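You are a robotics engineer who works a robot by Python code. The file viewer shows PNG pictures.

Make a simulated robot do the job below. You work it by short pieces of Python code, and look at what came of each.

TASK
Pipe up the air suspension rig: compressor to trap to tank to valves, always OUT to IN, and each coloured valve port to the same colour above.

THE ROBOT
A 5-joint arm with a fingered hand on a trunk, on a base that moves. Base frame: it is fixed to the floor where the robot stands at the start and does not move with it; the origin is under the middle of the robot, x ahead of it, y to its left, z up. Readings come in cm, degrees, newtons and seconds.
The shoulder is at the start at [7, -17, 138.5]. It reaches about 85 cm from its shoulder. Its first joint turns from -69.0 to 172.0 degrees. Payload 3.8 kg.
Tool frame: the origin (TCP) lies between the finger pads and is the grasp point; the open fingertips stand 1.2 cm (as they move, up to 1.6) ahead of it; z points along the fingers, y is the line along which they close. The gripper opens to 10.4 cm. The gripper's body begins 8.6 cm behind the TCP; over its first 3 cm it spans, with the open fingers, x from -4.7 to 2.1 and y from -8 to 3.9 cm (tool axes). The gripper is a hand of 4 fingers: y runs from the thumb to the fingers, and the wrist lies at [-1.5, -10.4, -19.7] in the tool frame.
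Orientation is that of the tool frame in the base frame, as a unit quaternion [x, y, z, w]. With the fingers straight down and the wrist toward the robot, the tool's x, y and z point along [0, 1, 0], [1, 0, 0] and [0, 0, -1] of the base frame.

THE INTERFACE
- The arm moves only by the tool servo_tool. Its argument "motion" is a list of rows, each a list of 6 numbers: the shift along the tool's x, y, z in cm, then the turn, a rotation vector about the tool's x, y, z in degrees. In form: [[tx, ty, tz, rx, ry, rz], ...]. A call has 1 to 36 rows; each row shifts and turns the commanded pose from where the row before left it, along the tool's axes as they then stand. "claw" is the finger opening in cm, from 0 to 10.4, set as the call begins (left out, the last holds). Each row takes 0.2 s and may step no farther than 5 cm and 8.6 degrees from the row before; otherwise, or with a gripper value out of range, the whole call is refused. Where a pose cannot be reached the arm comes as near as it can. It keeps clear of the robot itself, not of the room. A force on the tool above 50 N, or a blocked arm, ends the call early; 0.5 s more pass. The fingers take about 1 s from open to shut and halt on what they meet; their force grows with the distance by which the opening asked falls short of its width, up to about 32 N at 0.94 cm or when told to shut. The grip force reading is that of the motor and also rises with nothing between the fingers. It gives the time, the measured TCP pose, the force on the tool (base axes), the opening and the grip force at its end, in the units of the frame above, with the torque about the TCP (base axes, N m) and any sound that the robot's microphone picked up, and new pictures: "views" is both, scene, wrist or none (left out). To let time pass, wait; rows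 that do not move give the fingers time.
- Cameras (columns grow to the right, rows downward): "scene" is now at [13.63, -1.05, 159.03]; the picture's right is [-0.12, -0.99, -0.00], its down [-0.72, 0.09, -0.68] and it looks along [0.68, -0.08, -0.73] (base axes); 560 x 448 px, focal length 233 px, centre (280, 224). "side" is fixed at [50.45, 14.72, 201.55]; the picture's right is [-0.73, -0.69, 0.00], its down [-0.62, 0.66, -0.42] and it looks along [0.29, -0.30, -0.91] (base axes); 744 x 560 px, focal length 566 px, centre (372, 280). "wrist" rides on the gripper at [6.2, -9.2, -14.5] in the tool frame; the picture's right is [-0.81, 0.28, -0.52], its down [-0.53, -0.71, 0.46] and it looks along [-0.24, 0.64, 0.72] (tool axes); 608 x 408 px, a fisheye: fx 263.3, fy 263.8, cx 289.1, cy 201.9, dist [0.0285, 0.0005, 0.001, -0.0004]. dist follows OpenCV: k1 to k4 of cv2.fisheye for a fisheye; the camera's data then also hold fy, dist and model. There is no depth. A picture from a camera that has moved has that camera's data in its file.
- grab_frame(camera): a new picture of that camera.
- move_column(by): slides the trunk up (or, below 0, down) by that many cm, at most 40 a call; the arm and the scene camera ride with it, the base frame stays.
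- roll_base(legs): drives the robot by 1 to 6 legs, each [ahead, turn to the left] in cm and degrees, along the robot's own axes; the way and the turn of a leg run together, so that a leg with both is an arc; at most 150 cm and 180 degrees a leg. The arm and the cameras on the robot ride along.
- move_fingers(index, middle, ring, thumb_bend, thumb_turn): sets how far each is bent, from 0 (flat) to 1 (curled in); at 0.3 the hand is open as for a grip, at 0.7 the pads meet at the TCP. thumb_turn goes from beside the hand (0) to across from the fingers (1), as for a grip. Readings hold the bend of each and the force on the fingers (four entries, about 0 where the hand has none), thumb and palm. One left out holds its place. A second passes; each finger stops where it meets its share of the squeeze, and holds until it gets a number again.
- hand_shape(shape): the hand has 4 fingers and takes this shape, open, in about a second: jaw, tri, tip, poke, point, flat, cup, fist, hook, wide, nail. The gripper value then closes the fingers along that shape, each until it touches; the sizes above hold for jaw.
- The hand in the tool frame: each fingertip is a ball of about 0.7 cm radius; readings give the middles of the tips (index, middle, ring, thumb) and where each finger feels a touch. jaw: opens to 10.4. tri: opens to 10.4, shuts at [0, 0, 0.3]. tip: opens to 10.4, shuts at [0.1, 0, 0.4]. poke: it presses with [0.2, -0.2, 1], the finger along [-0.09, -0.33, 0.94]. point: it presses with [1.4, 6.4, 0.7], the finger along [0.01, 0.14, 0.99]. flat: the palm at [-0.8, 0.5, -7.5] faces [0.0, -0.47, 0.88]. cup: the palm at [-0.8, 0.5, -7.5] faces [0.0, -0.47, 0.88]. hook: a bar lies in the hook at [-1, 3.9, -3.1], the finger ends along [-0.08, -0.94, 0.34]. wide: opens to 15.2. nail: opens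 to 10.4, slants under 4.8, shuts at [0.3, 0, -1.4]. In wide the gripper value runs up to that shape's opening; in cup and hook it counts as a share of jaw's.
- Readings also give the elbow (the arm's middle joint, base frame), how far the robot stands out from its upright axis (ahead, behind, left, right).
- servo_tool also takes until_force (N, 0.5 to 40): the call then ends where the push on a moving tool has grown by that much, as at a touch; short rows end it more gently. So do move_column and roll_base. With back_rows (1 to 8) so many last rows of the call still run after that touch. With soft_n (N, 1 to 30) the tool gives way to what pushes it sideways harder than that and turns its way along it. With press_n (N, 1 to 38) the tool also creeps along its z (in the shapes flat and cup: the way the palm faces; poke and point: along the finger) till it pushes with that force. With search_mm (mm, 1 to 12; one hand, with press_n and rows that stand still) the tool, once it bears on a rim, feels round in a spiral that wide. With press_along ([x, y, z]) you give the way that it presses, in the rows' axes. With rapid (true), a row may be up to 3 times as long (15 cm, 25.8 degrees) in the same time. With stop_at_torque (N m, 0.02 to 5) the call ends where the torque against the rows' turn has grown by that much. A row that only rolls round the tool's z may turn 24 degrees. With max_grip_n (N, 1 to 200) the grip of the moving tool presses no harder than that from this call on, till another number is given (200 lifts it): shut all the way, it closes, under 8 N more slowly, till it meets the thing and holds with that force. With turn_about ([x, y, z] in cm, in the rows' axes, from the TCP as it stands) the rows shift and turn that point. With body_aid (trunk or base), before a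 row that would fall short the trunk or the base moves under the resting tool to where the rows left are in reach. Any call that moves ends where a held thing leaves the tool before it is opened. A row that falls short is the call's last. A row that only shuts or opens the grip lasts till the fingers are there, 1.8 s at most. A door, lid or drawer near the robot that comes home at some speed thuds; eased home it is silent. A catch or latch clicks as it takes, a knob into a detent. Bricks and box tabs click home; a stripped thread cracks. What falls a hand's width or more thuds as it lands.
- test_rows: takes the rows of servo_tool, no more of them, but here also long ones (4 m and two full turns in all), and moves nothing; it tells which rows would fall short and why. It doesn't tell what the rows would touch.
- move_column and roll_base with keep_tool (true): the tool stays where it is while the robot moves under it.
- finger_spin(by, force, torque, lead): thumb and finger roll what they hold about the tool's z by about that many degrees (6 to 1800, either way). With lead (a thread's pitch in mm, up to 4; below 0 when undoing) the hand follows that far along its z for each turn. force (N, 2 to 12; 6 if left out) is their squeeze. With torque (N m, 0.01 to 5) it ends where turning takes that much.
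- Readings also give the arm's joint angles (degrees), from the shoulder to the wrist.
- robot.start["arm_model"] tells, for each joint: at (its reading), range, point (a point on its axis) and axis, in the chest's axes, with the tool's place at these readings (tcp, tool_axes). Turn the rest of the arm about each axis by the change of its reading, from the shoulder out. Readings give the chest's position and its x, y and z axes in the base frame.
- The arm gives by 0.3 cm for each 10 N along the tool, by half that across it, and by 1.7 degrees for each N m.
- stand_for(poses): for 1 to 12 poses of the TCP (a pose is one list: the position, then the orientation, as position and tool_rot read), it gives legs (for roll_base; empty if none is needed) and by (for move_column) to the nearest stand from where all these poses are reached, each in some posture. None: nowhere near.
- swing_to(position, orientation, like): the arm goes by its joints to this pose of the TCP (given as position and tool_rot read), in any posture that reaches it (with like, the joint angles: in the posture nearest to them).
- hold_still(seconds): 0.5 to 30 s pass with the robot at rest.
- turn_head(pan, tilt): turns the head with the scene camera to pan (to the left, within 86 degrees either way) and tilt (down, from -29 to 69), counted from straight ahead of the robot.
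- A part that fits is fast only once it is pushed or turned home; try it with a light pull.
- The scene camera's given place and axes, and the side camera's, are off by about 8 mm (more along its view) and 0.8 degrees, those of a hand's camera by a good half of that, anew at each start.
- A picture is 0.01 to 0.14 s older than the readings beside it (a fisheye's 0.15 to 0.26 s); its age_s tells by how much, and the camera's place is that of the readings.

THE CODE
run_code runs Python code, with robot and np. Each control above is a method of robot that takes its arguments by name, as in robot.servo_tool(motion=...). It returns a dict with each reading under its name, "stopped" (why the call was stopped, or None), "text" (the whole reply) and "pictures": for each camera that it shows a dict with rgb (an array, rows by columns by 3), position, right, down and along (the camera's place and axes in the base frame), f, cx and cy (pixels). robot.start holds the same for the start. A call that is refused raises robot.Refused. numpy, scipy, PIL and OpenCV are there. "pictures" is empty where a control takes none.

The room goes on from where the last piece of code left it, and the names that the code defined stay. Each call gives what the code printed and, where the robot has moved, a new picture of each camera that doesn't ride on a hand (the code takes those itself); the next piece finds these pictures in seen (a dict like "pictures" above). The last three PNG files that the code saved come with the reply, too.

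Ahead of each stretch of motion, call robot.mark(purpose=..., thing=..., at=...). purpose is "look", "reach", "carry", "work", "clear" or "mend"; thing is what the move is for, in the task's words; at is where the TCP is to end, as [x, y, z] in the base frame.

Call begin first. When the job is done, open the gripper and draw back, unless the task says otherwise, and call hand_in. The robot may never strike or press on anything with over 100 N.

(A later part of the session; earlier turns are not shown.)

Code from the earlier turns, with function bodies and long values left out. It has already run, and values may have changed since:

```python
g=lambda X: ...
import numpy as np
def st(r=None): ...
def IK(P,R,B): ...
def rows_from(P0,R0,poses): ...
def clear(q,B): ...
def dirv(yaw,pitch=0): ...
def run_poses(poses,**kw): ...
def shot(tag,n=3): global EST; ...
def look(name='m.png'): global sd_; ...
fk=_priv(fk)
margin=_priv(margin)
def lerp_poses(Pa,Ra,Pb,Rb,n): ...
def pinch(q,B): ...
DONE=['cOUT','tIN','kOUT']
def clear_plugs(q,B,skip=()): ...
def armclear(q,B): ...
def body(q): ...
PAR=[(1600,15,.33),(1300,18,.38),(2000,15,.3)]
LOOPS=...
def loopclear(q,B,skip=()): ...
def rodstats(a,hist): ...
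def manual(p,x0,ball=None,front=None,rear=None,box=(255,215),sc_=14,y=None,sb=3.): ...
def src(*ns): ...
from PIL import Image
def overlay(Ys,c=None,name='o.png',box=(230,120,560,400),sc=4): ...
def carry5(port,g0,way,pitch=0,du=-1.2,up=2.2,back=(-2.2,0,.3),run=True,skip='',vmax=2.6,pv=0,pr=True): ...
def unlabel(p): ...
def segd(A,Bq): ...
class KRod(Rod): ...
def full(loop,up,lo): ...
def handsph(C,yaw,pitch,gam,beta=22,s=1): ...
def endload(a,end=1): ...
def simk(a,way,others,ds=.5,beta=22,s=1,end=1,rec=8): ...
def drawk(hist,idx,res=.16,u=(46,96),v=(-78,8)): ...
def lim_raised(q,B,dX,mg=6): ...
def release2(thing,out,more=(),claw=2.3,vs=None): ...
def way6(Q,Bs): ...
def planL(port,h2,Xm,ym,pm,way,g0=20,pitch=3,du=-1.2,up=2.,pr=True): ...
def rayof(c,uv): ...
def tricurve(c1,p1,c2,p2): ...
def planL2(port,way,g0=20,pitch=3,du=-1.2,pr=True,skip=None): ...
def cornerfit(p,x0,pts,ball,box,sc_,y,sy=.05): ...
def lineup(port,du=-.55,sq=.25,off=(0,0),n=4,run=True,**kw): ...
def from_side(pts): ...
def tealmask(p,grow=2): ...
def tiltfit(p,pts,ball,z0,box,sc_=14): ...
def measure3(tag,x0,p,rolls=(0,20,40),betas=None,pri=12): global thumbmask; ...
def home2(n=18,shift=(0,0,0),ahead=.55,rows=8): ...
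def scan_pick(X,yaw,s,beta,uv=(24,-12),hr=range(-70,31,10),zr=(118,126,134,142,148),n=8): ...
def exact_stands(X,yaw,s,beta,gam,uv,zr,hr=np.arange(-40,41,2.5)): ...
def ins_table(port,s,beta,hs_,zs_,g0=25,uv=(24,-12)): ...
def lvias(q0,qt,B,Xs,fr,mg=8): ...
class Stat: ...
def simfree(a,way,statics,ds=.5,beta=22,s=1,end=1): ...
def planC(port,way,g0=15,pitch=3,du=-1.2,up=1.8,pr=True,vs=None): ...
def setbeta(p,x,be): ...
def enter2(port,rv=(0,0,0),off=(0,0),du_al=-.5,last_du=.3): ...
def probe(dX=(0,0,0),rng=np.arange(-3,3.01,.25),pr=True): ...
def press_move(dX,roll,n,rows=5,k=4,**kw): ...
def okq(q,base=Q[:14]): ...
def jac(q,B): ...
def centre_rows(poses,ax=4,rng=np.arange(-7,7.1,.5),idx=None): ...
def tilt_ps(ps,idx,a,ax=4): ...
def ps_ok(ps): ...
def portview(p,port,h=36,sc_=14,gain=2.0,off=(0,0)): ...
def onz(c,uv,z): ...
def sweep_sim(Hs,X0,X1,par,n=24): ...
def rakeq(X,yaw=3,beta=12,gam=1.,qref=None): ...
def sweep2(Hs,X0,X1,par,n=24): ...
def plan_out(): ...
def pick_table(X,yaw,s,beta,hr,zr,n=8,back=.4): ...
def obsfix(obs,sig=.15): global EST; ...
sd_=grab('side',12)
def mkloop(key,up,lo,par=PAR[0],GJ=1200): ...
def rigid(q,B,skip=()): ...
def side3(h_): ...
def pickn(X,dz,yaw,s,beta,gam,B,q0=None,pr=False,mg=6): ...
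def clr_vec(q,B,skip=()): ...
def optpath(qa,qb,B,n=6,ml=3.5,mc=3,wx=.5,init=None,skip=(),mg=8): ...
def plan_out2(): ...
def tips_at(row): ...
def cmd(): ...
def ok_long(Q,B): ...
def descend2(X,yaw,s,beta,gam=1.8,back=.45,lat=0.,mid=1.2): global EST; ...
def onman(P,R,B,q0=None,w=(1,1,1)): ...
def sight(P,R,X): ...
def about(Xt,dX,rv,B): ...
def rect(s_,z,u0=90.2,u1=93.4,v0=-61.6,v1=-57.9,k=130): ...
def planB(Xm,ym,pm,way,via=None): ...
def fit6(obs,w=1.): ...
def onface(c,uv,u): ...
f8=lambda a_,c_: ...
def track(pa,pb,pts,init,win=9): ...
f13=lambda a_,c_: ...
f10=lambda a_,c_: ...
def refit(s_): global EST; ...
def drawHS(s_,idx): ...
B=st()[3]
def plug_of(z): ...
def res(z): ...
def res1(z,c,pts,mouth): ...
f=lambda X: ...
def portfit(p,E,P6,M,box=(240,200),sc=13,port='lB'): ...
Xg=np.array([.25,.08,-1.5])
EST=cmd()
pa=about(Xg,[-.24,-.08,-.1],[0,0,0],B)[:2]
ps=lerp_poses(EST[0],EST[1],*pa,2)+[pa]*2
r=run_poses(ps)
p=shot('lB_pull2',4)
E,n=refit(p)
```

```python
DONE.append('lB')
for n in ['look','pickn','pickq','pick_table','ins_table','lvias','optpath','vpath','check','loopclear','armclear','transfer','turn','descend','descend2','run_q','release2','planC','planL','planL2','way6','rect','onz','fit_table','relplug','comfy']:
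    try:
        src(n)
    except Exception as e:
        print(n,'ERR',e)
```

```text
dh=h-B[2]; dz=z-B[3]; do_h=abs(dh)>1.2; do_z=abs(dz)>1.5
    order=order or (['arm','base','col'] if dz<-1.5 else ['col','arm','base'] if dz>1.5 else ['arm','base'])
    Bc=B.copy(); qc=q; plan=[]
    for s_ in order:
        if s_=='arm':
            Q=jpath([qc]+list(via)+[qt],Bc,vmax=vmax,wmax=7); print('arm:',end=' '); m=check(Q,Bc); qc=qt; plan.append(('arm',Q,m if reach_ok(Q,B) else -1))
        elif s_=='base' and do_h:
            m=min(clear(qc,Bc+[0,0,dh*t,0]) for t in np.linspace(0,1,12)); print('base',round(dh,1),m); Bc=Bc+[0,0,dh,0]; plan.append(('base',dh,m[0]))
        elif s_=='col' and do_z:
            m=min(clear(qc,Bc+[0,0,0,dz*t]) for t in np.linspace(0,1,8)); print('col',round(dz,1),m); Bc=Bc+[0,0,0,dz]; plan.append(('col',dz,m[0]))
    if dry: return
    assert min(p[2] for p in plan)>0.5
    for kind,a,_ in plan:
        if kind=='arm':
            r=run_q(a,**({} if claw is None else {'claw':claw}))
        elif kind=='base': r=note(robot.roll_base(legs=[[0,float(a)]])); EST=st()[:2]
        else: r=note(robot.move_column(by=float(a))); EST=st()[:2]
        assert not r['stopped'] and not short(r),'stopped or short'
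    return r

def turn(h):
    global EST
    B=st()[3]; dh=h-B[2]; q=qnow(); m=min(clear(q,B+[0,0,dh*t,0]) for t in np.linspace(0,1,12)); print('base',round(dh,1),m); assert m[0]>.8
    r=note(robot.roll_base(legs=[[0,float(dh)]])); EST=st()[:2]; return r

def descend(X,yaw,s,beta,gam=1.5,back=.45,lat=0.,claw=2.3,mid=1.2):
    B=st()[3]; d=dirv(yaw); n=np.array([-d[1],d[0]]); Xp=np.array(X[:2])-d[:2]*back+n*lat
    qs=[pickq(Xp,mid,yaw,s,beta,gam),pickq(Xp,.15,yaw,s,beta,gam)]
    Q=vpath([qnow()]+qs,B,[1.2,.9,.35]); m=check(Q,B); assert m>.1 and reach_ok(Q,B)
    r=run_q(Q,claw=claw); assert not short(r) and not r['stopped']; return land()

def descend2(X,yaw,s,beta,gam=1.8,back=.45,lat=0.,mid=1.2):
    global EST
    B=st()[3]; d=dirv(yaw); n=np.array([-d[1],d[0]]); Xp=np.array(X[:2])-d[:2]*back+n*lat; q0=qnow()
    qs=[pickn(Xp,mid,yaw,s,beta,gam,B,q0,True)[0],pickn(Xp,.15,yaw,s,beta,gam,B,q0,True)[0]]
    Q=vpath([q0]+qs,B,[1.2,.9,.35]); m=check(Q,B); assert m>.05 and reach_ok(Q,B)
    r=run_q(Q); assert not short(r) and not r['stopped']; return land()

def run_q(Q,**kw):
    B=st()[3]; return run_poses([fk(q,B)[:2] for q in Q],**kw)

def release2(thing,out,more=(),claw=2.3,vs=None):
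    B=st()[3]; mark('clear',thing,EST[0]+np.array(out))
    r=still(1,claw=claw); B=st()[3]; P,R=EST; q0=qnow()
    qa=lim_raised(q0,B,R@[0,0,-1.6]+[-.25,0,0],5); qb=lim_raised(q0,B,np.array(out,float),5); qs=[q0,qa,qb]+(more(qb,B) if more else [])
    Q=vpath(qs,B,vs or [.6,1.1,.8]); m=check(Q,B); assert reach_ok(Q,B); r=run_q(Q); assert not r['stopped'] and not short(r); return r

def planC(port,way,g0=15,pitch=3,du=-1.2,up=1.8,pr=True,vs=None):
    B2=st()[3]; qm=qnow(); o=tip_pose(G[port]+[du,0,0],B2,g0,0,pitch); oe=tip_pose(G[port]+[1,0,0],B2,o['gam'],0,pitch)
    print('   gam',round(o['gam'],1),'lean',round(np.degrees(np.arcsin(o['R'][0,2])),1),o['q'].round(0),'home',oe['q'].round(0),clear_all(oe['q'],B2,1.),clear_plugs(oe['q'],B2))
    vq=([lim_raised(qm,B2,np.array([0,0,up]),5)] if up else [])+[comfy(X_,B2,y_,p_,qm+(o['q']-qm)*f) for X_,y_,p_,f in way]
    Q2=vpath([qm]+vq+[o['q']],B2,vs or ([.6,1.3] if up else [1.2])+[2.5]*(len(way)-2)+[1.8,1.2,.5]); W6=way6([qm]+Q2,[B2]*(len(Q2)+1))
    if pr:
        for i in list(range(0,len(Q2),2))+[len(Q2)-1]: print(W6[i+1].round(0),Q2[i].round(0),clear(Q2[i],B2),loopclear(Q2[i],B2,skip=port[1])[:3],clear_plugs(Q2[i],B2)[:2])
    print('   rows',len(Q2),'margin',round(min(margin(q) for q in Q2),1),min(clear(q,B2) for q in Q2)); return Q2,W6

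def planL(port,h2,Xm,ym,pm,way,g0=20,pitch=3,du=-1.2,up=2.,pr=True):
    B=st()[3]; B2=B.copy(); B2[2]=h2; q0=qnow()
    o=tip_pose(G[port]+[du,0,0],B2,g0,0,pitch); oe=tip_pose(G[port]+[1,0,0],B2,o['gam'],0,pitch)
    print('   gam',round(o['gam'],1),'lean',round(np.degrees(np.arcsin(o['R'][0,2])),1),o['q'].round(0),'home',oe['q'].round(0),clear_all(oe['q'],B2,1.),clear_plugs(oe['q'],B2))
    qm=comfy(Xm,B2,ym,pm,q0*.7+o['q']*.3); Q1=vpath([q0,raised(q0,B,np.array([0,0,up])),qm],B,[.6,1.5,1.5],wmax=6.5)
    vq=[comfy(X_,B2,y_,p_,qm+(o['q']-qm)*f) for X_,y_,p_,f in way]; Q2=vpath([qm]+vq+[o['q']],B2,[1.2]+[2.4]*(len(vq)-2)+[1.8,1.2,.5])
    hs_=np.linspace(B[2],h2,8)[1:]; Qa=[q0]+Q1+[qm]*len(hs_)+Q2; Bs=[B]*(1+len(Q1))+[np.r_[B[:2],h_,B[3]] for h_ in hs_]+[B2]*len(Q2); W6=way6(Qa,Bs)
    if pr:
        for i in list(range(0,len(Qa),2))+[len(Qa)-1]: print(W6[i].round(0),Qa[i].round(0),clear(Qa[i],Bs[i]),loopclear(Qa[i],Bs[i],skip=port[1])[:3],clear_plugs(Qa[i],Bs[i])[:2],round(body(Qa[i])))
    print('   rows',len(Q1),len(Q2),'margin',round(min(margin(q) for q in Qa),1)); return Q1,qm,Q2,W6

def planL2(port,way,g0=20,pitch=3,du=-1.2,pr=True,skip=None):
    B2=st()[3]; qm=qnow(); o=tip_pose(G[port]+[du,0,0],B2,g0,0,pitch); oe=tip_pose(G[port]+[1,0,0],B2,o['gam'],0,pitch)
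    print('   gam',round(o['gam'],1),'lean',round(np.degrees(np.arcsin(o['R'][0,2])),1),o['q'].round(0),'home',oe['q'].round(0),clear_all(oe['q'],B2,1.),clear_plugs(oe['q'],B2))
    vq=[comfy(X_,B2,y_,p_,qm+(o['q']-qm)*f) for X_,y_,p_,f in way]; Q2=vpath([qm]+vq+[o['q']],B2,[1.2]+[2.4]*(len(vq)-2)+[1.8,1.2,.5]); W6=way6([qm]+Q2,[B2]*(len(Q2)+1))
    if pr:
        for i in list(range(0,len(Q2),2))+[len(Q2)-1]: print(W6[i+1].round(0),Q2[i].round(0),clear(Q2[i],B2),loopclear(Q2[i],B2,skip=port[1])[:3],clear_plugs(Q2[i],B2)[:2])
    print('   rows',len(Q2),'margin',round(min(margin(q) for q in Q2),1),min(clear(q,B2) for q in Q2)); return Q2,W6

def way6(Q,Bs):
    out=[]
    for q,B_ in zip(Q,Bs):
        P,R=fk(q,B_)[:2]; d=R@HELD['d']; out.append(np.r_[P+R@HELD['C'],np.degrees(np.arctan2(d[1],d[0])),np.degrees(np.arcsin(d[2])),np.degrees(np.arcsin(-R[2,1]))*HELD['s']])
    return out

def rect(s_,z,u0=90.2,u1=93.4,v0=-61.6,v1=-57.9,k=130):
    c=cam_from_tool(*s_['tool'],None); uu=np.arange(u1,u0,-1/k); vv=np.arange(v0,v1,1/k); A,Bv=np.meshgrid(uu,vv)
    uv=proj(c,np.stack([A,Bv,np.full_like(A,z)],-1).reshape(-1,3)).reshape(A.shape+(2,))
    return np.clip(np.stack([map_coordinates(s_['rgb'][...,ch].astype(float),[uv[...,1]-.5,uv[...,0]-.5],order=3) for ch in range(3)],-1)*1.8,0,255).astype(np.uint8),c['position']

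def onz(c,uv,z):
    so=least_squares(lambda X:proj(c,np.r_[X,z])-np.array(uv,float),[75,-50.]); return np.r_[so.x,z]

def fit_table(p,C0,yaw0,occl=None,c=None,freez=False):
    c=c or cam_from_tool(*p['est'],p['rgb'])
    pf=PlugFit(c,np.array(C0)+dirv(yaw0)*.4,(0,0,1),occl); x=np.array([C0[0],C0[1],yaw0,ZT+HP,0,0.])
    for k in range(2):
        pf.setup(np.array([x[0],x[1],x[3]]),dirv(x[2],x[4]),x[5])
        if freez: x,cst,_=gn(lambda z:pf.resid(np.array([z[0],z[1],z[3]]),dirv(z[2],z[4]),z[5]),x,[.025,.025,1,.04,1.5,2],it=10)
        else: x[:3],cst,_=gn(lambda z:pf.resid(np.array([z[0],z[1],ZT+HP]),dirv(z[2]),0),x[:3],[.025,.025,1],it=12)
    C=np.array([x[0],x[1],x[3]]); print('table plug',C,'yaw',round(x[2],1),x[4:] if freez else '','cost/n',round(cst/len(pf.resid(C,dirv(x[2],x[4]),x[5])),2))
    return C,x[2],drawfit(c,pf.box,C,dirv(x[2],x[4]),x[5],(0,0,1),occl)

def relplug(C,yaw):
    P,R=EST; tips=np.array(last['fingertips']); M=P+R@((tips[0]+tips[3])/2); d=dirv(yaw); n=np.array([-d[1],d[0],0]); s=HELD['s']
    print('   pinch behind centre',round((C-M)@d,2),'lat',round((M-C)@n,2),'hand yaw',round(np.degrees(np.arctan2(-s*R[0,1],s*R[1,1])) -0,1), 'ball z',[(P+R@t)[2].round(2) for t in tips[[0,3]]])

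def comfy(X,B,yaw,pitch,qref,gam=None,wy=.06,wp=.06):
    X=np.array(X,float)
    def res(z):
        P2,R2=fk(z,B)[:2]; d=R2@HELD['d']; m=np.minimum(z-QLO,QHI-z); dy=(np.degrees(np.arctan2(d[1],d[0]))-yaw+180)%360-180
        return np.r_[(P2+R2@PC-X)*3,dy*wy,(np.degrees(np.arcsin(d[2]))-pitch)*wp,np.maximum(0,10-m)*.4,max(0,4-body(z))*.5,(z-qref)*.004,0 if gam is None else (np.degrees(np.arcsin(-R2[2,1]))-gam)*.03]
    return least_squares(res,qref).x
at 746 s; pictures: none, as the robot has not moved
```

```python
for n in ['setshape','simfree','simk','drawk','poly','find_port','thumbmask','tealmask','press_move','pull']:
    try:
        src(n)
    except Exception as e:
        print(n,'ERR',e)
for k in LOOPS:
    L_=np.array(LOOPS[k]); print(k,L_.shape,L_[::max(1,len(L_)//10)].round(0).tolist())
print(PAR[0])
```

```text
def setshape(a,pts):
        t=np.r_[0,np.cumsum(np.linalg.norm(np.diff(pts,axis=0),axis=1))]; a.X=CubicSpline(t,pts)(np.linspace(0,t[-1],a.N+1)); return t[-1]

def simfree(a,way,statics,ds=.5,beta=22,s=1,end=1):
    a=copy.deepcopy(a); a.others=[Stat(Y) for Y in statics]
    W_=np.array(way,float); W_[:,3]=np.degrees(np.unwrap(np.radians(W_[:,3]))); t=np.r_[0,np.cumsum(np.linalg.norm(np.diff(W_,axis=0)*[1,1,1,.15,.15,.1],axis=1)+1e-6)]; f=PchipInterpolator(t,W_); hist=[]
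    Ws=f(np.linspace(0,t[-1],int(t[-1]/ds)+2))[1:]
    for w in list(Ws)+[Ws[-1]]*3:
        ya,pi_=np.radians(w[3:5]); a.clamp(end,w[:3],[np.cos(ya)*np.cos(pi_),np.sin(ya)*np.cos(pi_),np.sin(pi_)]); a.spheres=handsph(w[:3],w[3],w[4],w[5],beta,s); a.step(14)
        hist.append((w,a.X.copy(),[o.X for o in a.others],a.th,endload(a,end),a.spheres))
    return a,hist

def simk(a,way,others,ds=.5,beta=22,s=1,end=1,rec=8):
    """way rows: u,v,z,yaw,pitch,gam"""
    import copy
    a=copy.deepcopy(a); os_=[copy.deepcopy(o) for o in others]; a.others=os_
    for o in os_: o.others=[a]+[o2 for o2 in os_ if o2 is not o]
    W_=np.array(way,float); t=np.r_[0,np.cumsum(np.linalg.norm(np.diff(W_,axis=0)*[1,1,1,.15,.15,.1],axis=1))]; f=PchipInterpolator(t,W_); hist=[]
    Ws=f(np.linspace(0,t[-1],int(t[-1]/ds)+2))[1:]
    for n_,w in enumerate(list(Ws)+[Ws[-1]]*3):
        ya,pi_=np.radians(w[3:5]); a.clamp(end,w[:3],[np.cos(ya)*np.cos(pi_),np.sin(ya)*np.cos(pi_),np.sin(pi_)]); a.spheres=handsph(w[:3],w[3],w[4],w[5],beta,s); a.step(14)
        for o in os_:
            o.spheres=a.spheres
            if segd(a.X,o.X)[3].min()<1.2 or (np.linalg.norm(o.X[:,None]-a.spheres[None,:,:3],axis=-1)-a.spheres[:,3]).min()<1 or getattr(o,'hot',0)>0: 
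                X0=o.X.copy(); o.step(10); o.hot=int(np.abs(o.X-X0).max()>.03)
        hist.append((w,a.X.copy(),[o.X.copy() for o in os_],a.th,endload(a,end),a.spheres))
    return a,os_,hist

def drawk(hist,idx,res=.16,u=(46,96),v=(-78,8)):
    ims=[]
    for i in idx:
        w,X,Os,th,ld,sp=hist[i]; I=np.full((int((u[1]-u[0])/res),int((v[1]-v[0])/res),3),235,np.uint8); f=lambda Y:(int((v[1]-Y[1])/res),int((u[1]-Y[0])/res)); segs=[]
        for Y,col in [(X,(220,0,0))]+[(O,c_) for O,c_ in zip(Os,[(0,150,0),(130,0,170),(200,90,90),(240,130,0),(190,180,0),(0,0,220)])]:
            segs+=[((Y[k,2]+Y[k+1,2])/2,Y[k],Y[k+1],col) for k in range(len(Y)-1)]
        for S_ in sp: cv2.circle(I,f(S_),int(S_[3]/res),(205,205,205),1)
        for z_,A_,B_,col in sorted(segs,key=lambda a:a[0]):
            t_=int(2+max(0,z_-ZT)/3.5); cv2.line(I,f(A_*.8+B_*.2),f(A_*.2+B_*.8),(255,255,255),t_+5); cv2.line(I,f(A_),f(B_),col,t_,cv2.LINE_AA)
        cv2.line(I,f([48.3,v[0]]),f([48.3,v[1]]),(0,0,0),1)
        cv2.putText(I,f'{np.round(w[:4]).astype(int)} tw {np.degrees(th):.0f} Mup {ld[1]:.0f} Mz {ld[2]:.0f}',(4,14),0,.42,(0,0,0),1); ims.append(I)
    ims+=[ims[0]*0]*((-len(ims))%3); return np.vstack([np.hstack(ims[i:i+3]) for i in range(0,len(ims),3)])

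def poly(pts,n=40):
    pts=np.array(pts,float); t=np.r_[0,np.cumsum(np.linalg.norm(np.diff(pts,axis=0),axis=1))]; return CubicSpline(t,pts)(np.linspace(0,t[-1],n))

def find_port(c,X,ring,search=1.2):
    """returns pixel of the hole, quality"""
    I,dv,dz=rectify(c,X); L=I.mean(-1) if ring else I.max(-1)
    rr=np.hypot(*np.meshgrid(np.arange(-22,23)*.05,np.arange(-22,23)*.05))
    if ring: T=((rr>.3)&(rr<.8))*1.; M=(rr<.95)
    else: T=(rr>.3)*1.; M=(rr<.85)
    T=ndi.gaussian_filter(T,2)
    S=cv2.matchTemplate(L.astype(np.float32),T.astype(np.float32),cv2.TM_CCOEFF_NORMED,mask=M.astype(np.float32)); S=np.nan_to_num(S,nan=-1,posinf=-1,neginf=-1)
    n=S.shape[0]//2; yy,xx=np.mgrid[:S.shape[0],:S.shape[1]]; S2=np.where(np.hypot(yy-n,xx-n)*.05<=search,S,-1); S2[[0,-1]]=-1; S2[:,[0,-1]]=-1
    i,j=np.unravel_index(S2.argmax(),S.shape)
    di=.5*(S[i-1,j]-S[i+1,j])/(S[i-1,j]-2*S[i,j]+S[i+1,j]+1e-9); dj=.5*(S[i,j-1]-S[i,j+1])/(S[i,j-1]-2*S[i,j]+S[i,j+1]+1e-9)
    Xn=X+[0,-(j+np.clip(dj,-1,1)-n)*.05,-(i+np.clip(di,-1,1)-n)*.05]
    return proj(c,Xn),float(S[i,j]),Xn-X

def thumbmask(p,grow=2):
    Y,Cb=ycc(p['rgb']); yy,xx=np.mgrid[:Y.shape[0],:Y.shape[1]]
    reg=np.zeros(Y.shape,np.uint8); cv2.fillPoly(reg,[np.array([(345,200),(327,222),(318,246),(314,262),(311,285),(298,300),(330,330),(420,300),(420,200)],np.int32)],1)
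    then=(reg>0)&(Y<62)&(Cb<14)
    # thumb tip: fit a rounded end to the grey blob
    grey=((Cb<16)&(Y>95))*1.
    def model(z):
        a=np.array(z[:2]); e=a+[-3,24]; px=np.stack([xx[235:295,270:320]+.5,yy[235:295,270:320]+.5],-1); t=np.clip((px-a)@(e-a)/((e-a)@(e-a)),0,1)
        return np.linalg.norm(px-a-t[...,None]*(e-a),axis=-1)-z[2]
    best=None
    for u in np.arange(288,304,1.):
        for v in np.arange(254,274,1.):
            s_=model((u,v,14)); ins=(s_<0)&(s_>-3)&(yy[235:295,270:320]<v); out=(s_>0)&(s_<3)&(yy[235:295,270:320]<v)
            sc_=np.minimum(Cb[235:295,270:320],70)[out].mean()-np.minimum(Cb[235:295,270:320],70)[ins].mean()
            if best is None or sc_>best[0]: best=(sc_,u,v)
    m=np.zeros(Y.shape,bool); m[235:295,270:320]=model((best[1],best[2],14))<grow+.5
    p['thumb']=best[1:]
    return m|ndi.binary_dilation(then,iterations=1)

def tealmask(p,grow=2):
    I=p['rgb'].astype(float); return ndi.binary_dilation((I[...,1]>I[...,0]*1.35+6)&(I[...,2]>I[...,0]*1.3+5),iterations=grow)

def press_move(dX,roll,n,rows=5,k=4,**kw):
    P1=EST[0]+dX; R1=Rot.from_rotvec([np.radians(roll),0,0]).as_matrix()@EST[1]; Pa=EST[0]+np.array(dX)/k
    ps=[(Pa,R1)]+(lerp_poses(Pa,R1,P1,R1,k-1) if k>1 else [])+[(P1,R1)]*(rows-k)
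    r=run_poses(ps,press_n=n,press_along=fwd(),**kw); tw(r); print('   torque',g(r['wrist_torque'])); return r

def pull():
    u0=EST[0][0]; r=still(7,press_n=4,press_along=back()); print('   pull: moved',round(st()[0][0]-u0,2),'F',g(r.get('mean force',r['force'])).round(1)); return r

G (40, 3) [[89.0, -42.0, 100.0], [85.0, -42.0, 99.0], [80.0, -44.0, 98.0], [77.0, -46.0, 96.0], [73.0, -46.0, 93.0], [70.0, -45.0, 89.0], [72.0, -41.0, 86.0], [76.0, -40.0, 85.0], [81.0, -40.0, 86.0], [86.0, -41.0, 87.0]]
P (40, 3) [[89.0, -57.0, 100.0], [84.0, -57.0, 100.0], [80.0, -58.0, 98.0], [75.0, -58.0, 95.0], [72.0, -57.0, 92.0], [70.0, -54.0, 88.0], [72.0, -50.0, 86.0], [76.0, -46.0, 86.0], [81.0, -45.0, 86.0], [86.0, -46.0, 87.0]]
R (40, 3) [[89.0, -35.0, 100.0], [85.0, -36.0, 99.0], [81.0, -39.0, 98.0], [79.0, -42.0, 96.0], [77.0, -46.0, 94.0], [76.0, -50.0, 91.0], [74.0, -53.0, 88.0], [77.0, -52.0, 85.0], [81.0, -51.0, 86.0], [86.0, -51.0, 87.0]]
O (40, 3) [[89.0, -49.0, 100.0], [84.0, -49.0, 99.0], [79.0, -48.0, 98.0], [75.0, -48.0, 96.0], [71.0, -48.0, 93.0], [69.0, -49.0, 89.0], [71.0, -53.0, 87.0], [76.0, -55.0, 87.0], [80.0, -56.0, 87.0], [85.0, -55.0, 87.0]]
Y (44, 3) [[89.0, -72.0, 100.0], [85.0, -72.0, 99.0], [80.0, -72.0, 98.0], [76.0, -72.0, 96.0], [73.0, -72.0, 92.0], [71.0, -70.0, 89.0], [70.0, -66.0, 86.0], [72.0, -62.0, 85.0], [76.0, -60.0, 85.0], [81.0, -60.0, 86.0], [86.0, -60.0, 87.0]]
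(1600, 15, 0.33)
at 746 s; pictures: none, as the robot has not moved
```

```python
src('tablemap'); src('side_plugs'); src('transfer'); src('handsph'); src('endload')
import inspect
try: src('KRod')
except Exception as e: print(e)
look()
Image.fromarray(sd_['rgb']).crop((300,110,540,410)).resize((960,1200),Image.BICUBIC).save('s.png')
```

```text
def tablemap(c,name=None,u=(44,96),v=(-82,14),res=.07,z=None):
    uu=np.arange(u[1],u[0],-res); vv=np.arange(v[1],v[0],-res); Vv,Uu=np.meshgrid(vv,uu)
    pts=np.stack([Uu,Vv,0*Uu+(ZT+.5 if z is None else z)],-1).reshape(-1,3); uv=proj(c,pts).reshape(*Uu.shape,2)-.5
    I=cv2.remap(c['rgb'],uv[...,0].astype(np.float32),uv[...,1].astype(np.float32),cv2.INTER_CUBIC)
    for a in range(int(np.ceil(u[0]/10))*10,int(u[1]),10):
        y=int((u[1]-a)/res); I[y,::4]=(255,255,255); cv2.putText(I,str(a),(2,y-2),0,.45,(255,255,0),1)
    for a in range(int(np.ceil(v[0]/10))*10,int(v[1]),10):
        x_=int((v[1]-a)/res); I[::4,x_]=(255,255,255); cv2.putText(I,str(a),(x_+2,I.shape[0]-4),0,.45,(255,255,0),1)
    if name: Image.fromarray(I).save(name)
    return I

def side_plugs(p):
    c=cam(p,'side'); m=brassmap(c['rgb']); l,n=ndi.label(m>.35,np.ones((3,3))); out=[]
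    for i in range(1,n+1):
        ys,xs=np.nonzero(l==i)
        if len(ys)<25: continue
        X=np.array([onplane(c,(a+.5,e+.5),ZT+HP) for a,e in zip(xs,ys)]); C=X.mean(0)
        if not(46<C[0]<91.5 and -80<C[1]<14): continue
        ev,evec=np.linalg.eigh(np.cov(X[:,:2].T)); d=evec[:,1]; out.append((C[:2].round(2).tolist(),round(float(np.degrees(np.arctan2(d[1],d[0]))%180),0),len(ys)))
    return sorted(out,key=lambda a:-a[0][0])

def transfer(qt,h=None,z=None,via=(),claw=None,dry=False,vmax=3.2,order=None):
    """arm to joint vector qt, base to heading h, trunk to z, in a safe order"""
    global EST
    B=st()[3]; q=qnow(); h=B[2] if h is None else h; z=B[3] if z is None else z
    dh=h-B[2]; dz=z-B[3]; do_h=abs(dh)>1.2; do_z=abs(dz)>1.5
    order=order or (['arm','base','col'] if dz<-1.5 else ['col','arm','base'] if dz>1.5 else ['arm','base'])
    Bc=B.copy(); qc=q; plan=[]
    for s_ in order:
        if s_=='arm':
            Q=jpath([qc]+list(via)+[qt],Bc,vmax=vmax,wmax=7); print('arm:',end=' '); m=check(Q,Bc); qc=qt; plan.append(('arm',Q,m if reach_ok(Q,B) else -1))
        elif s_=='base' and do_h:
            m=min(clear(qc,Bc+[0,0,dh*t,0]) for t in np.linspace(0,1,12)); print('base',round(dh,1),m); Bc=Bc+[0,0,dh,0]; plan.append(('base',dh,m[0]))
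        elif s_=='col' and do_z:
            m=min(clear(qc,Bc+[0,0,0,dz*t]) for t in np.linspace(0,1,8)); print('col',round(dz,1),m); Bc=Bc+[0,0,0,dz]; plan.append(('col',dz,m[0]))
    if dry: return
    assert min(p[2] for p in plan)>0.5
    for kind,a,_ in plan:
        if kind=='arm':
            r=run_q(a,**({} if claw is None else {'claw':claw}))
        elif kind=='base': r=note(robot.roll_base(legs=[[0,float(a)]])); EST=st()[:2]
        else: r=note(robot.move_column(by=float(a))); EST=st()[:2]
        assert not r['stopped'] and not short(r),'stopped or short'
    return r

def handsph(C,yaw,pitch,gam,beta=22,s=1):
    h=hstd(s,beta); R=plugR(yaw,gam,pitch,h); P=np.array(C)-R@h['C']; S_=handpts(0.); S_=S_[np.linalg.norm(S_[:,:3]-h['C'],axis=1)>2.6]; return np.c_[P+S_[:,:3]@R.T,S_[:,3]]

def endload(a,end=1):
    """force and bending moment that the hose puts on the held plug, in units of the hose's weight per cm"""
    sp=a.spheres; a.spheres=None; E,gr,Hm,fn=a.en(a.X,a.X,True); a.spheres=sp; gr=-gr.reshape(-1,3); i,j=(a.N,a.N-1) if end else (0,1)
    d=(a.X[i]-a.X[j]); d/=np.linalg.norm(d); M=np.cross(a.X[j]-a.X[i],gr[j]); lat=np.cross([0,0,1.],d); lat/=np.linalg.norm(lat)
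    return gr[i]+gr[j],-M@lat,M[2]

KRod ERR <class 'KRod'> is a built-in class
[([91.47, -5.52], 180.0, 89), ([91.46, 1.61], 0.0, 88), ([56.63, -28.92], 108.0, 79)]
at 746 s; pictures: m.png, s.png
```

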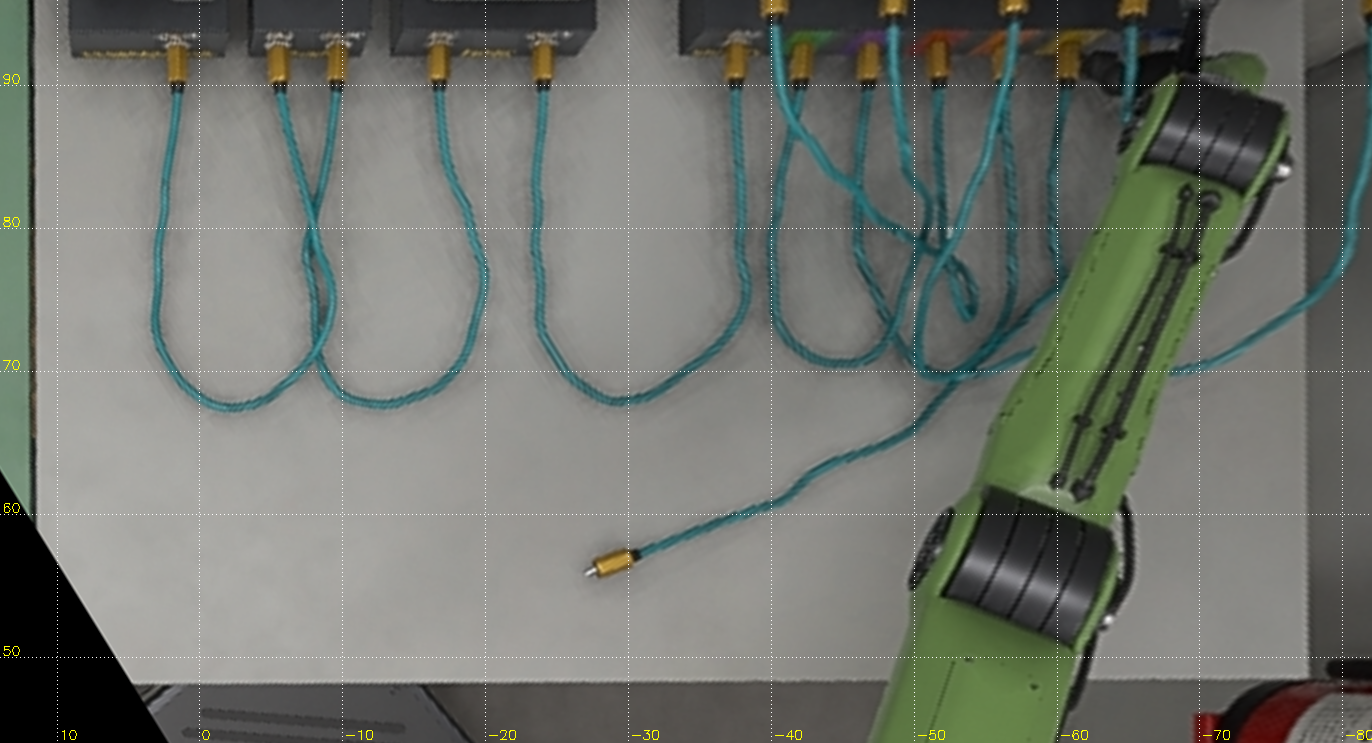

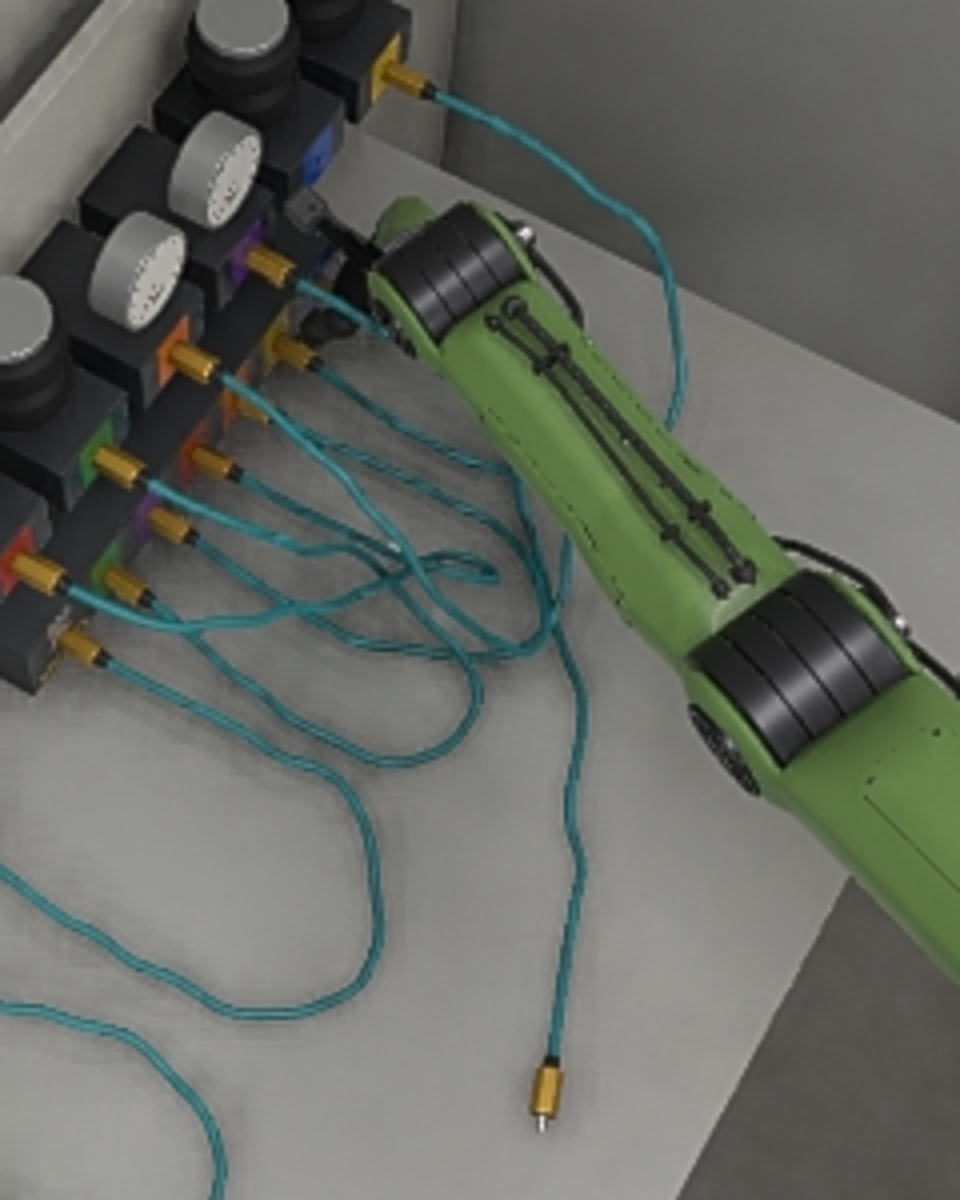

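```python
L9=np.array([56.63,-28.92]); y9=109.
B=st()[3]; print(B)
for z_ in (119.3,123.2,127,131):
    for h_ in (-4.5,2,8,14,20):
        B_=np.array([B[0],B[1],h_,z_]); best=None
        for q0 in ([-20,95,110,0,120],[20,100,110,-20,60],[60,95,110,-40,100],[-50,105,110,0,110]):
            q_,c_,x_=pickn(L9-dirv(y9)[:2]*.4,0,y9,1,25,2,B_,np.array(q0,float))
            if best is None or c_<best[1]: best=(q_,c_,x_)
        print(z_,h_,round(best[1],1),best[2].round(1),best[0].round(0),round(body(best[0])),armclear(best[0],B_))
ins_table('uB',1,22,(2,8,14,20),(119.3,123.2,127,131),g0=0,uv=B[:2])
```

```text
[ 24.22 -12.08  -4.45 123.27]
119.3 -4.5 260.8 [-27.5   0.5 -21.3] [ -12.   -1.  150. -103.    5.] 9 10.1
119.3 2 300.9 [-29.1  -4.6  22.1] [-49.  64. 138. -18. 102.] 61 12.4
119.3 8 97.5 [21.5 -0.2 13.3] [-54. 105. 122.  17. 102.] 100 15.0
119.3 14 208.0 [-17.7   0.5 -15.9] [-55.  86. 154. -64. 102.] 81 16.9
119.3 20 347.3 [-23.7   1.4 -21.7] [-56.  80. 157. -78. 103.] 75 16.8
123.2 -4.5 216.1 [-28.8   0.  -20.5] [-18.  -1. 144. -91.   6.] 5 12.5
123.2 2 251.2 [-31.7  -0.9 -20.1] [-24.   9. 147. -87.  23.] 10 12.9
123.2 8 76.6 [-14.7  -2.6  10.4] [-53.  73. 133. -17.  98.] 69 14.2
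123.2 14 66.3 [ -9.5   1.1 -12. ] [-56.  80. 144. -46.  92.] 75 17.3
123.2 20 211.1 [-16.7   2.9 -20.4] [-56.  72. 149. -65.  90.] 67 17.3
127 -4.5 202.8 [-29.    0.5 -20.6] [-22.  -1. 138. -82.   7.] 2 13.7
127 2 208.6 [-31.7  -1.1 -19.1] [-28.   9. 141. -77.  24.] 9 14.2
127 8 202.2 [-35.   -2.7 -13.5] [-36.  22. 142. -68.  47.] 22 14.9
127 14 14.6 [-7.8 -1.3  3.5] [-57.  71. 129. -17.  90.] 65 15.7
127 20 94.8 [19.5 -0.2 13.9] [-62.  86. 113.  19.  92.] 79 15.2
131 -4.5 215.4 [-31.8  -0.2 -18.7] [-25.  -0. 131. -71.  10.] 0 14.9
131 2 198.3 [-31.4  -1.1 -18.6] [-30.   8. 133. -68.  23.] 9 15.3
131 8 182.7 [-32.5  -2.1 -15. ] [-36.  19. 134. -61.  41.] 18 15.8
131 14 115.8 [-29.4  -3.1   0.6] [-49.  40. 129. -34.  74.] 36 16.1
131 20 4.3 [-5.4 -0.6  0.3] [-58.  63. 123. -15.  83.] 57 16.6
   uB 119.3 2 gam 10.2 [ 59.  35.  56. -91.  75.] body 53 [] (1.17, 'uY') 12.4 (1.8, 'Y', 1)
   uB 119.3 8 gam 1.5 [ 49.  43.  66. -92.  79.] body 60 [] (1.85, 'uY') 12.1 (2.4, 'P', 9)
   uB 119.3 14 gam -8.6 [ 36.  52.  74. -91.  85.] body 67 [] (1.85, 'uP') 12.0 (2.1, 'P', 9)
   uB 119.3 20 gam -20.6 [ 20.  63.  80. -90.  96.] body 72 [(17, 13, 0.14)] (1.43, 'uP') 12.0 (1.7, 'P', 37)
   uB 123.2 2 gam 9.2 [ 54.  34.  56. -86.  77.] body 52 [] (1.25, 'uY') 12.8 (1.8, 'Y', 1)
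   uB 123.2 8 gam 1.0 [ 44.  42.  65. -87.  81.] body 58 [] (1.9, 'uY') 12.5 (2.4, 'P', 9)
   uB 123.2 14 gam -8.3 [ 33.  51.  73. -87.  88.] body 64 [] (1.85, 'uP') 12.3 (2.1, 'P', 9)
   uB 123.2 20 gam -18.8 [ 18.  61.  78. -86.  99.] body 69 [(17, 13, 0.52)] (1.5, 'uP') 12.3 (1.8, 'P', 37)
   uB 127 2 gam 8.9 [ 51.  34.  54. -82.  79.] body 51 [] (1.27, 'uY') 13.1 (1.8, 'Y', 1)
   uB 127 8 gam 1.2 [ 41.  41.  63. -83.  84.] body 57 [] (1.89, 'uY') 12.8 (2.4, 'P', 9)
   uB 127 14 gam -7.3 [ 30.  50.  70. -83.  91.] body 62 [] (1.87, 'uP') 12.7 (2.1, 'P', 9)
   uB 127 20 gam -16.6 [ 17.  58.  74. -82. 101.] body 67 [] (1.61, 'uP') 12.5 (1.9, 'P', 37)
   uB 131 2 gam 9.2 [ 49.  33.  50. -76.  80.] body 50 [] (1.24, 'uY') 13.5 (1.8, 'Y', 1)
   uB 131 8 gam 2.0 [ 39.  40.  59. -77.  86.] body 55 [] (1.81, 'uY') 13.2 (2.4, 'Y', 1)
   uB 131 14 gam -5.7 [ 29.  48.  65. -78.  93.] body 59 [] (1.9, 'uP') 13.0 (2.2, 'P', 9)
   uB 131 20 gam -13.9 [ 16.  56.  70. -78. 102.] body 64 [] (1.69, 'uP') 12.8 (1.9, 'P', 36)
at 746 s; pictures: none, as the robot has not moved
```

```python
Xk=L9-dirv(y9)[:2]*.4
for be in (22,26):
  for z_ in (119.3,121,123.2,125,127,129,131,134):
    rows_=[]
    for h_ in np.arange(-2,30,1.):
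        B_=np.array([B[0],B[1],h_,z_]); best=None
        for q0 in ([-55,70,130,-15,95],[-55,90,125,0,100]):
            q_,c_,x_=pickn(Xk,0,y9,1,be,2,B_,np.array(q0,float))
            if best is None or c_<best[1]: best=(q_,c_,x_)
        rows_.append((round(best[1],1),h_,best[2].round(1),best[0].round(0)))
    rows_.sort(key=lambda a:a[0]); print(be,z_,*rows_[0],'| ok h:',sorted(a[1] for a in rows_ if a[0]<4))
```

```text
22 119.3 1.5 5.0 [1.9 0.  1.2] [-52. 101. 139. -21. 103.] | ok h: [np.float64(5.0)]
22 121 1.0 7.0 [ 1.1 -0.1  1.7] [-54.  96. 137. -21. 100.] | ok h: [np.float64(7.0)]
22 123.2 0.2 10.0 [ 0.4 -0.1  0.8] [-56.  89. 136. -22.  95.] | ok h: [np.float64(10.0), np.float64(11.0)]
22 125 1.3 13.0 [-1.   0.2 -2. ] [-57.  83. 135. -26.  90.] | ok h: [np.float64(13.0)]
22 127 1.5 15.0 [-1.4 -0.4  1.6] [-58.  76. 130. -19.  88.] | ok h: [np.float64(15.0), np.float64(16.0)]
22 129 0.3 18.0 [-1.1 -0.2  0.5] [-59.  71. 128. -19.  84.] | ok h: [np.float64(18.0)]
22 131 0.0 21.0 [-0.4 -0.1  0. ] [-60.  66. 124. -16.  81.] | ok h: [np.float64(21.0)]
22 134 0.4 25.0 [-1.7 -0.2 -0.1] [-59.  57. 119. -14.  76.] | ok h: [np.float64(24.0), np.float64(25.0), np.float64(26.0)]
26 119.3 1.8 5.0 [-0.2  0.1 -1.5] [-52. 100. 139. -22. 104.] | ok h: [np.float64(5.0)]
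26 121 0.5 7.0 [-0.7  0.1 -1.1] [-54.  95. 137. -21. 101.] | ok h: [np.float64(7.0)]
26 123.2 1.6 10.0 [-1.   0.2 -2.2] [-56.  88. 136. -22.  96.] | ok h: [np.float64(10.0)]
26 125 0.5 12.0 [-0.9 -0.2  0.9] [-57.  83. 131. -16.  94.] | ok h: [np.float64(12.0)]
26 127 0.0 15.0 [-0.2 -0.   0.1] [-58.  78. 128. -15.  90.] | ok h: [np.float64(15.0)]
26 129 0.0 18.0 [ 0.  0. -0.] [-59.  72. 125. -13.  86.] | ok h: [np.float64(18.0)]
26 131 0.0 21.0 [-0.3 -0.  -0. ] [-60.  67. 122. -11.  83.] | ok h: [np.float64(21.0), np.float64(22.0)]
26 134 0.2 26.0 [0.8 0.1 0.2] [-61.  60. 115.  -6.  80.] | ok h: [np.float64(25.0), np.float64(26.0), np.float64(27.0)]
at 746 s; pictures: none, as the robot has not moved
```

```python
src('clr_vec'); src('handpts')
EST=cmd(); B=st()[3]; q0=IK(EST[0],EST[1],B)[0]
print('now',q0.round(1),clear_plugs(IK(E[0],E[1],B)[0],B,skip=('lB',)),loopclear(q0,B))
B2=B.copy(); B2[2]=9.8
qp,c_,x_=pickn(Xk,0,y9,1,25,2,B2,np.array([-56,88,136,-22,96.]),True)
for dz in (3,4,5,6):
    qh,c_,x_=pickn(Xk,dz,y9,1,25,2,B2,qp,True); print(margin(qh),body(qh))
P,R=EST
qa=lim_raised(q0,B,R@[0,0,-1.6]+[-.25,0,0],5)
for X_ in ([84.5,-64.5,92],[80.5,-65,94.5],[76,-65,99],[72,-63,102],[66,-57,102]):
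    q_=lim_raised(qa,B,np.array(X_)-pinch(qa,B),8); print(X_,q_.round(0),clear(q_,B),loopclear(q_,B),clear_plugs(q_,B)[:2],round(body(q_)))
```

```text
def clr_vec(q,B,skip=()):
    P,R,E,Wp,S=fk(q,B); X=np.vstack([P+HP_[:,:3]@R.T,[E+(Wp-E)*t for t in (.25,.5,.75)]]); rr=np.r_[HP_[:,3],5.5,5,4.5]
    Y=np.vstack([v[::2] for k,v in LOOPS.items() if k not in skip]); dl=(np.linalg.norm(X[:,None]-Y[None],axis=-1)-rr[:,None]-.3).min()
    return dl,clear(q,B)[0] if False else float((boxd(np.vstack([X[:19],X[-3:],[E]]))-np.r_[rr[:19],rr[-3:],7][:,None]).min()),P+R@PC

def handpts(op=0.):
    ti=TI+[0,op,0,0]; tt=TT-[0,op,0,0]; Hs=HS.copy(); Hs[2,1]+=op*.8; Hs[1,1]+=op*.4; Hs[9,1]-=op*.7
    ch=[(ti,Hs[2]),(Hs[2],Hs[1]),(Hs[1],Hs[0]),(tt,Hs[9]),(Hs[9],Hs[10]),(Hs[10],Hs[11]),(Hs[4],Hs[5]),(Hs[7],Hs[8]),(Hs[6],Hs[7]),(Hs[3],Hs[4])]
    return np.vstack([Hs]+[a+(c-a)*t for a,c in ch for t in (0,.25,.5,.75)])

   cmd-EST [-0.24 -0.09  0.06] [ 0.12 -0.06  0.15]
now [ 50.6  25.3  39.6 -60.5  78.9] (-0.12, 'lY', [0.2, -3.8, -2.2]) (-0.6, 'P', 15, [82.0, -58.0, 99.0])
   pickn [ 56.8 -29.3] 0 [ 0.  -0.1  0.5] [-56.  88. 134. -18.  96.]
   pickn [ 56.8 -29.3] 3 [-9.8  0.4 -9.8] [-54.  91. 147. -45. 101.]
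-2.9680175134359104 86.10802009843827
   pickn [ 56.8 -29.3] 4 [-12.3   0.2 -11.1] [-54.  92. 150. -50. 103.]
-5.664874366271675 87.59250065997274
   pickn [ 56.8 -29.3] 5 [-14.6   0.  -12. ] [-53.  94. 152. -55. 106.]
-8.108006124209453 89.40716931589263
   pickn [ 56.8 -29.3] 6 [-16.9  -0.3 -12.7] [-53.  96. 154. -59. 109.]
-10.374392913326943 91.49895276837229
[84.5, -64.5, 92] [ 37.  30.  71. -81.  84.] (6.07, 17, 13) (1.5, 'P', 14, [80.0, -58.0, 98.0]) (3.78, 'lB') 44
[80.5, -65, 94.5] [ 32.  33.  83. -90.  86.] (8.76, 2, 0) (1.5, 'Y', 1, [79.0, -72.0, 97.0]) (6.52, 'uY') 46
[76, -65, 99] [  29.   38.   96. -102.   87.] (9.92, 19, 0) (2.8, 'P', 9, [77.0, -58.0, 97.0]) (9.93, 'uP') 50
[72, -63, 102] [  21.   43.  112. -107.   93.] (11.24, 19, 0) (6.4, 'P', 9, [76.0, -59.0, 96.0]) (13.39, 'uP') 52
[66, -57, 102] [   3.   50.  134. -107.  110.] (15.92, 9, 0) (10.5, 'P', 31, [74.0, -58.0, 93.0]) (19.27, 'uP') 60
at 746 s; pictures: scene, side
```

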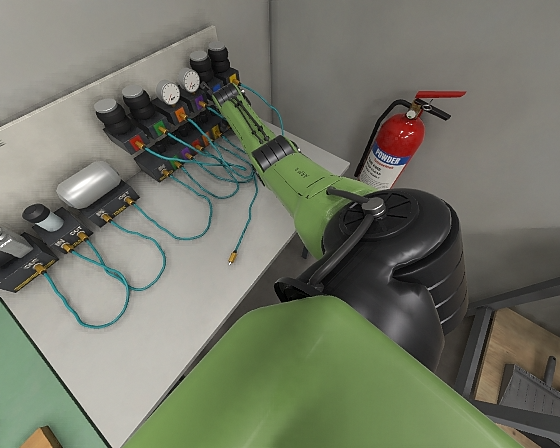

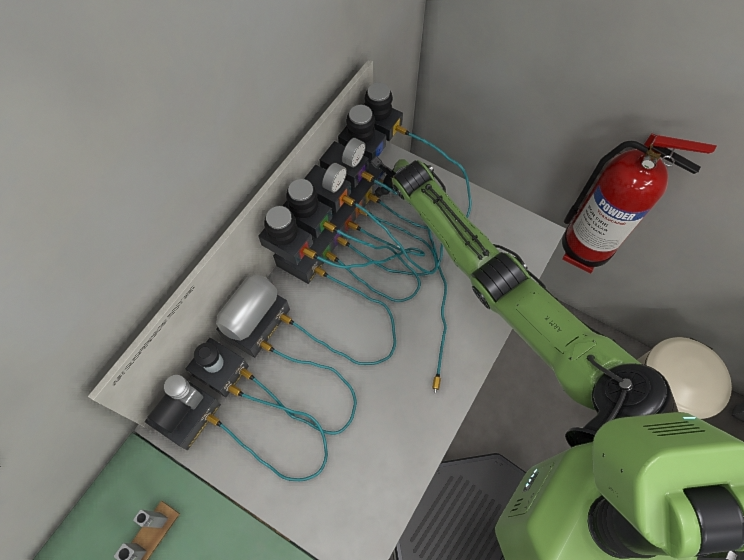

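```python
def att(q,B_,yaw,s=1):
    R=fk(q,B_)[1]; yv=(np.degrees(np.arctan2(s*R[0,1],-s*R[1,1]))-yaw+180)%360-180; gm=np.degrees(np.arcsin(-R[2,1])); d=dirv(yaw+yv); be=np.degrees(np.arctan2(d@R[:,2],s*d@R[:,0])); return np.array([yv,gm,be]).round(1)
for h_,z_ in ((9.8,123.2),(15,127),(18,129)):
    B_=np.array([B[0],B[1],h_,z_]); qp,c_,x_=pickn(Xk,0,y9,1,25,2,B_,np.array([-56,88,136,-22,96.]),True)
    for dz in (1.2,2,3,5,8):
        q_=lim_raised(qp,B_,np.array([0,0,dz]),6); print('    ',dz,q_.round(0),att(q_,B_,y9))
    for dX in ([1.5,-1,3],[3,-2,5],[0,-3,3],[3,0,3]):
        q_=lim_raised(qp,B_,np.array(dX),6); print('    ',dX,q_.round(0),att(q_,B_,y9))
```

```text
pickn [ 56.8 -29.3] 0 [-0.   0.  -0.2] [-56.  89. 135. -20.  96.]
     1.2 [-57.  98. 138. -27. 103.] [ 0.3  5.7 20.5]
     2 [-56. 102. 139. -27. 104.] [ 2.8  6.2 19.3]
     3 [-56. 105. 139. -26. 103.] [ 6.1  5.8 17.8]
     5 [-54. 110. 140. -25.  99.] [14.4  4.6 14.3]
     8 [-52. 101. 114.  40. 111.] [24.1  0.  55.8]
     [1.5, -1, 3] [-54. 102. 139. -31. 103.] [ 1.6  4.  14.7]
     [3, -2, 5] [-52. 103. 141. -37. 100.] [0.7 0.5 9.2]
     [0, -3, 3] [-57. 102. 142. -40.  98.] [1.  5.  7.8]
     [3, 0, 3] [-52. 101. 138. -29. 106.] [-1.4  2.8 18.7]
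   pickn [ 56.8 -29.3] 0 [-0.5 -0.1  0.3] [-58.  77. 129. -16.  89.]
     1.2 [-59.  84. 135. -29.  95.] [-2.4  5.8 19.5]
     2 [-59.  87. 138. -35.  97.] [-3.7  6.8 16.5]
     3 [-60.  94. 139. -35. 101.] [-1.7  8.6 15.3]
     5 [-60. 100. 141. -38. 102.] [ 1.9  8.6 12.5]
     8 [-58. 102. 144. -42.  99.] [6.1 6.2 8.2]
     [1.5, -1, 3] [-59.  95. 139. -39. 103.] [-4.8  7.5 12.1]
     [3, -2, 5] [-57.  97. 140. -46. 103.] [-6.1  4.8  6.6]
     [0, -3, 3] [-60.  91. 140. -46.  96.] [-5.8  7.7  6.1]
     [3, 0, 3] [-56.  90. 137. -34. 101.] [-5.   4.3 16.3]
   pickn [ 56.8 -29.3] 0 [-0.1 -0.   0. ] [-59.  72. 126. -14.  86.]
     1.2 [-60.  78. 132. -28.  90.] [-2.1  5.6 18.8]
     2 [-60.  80. 136. -35.  91.] [-3.9  6.6 15.5]
     3 [-60.  83. 138. -39.  93.] [-4.4  7.2 13.2]
     5 [-61.  90. 140. -42.  97.] [-1.5  8.  10.9]
     8 [-60.  97. 143. -47.  99.] [1.4 8.1 6.8]
     [1.5, -1, 3] [-60.  86. 138. -43.  98.] [-6.9  7.5 10.3]
     [3, -2, 5] [-60.  94. 140. -50. 103.] [-8.2  7.   4.7]
     [0, -3, 3] [-60.  82. 139. -50.  91.] [-8.1  7.7  4.3]
     [3, 0, 3] [-58.  87. 134. -33.  99.] [-4.2  6.  15.6]
at 746 s; pictures: none, as the robot has not moved
```

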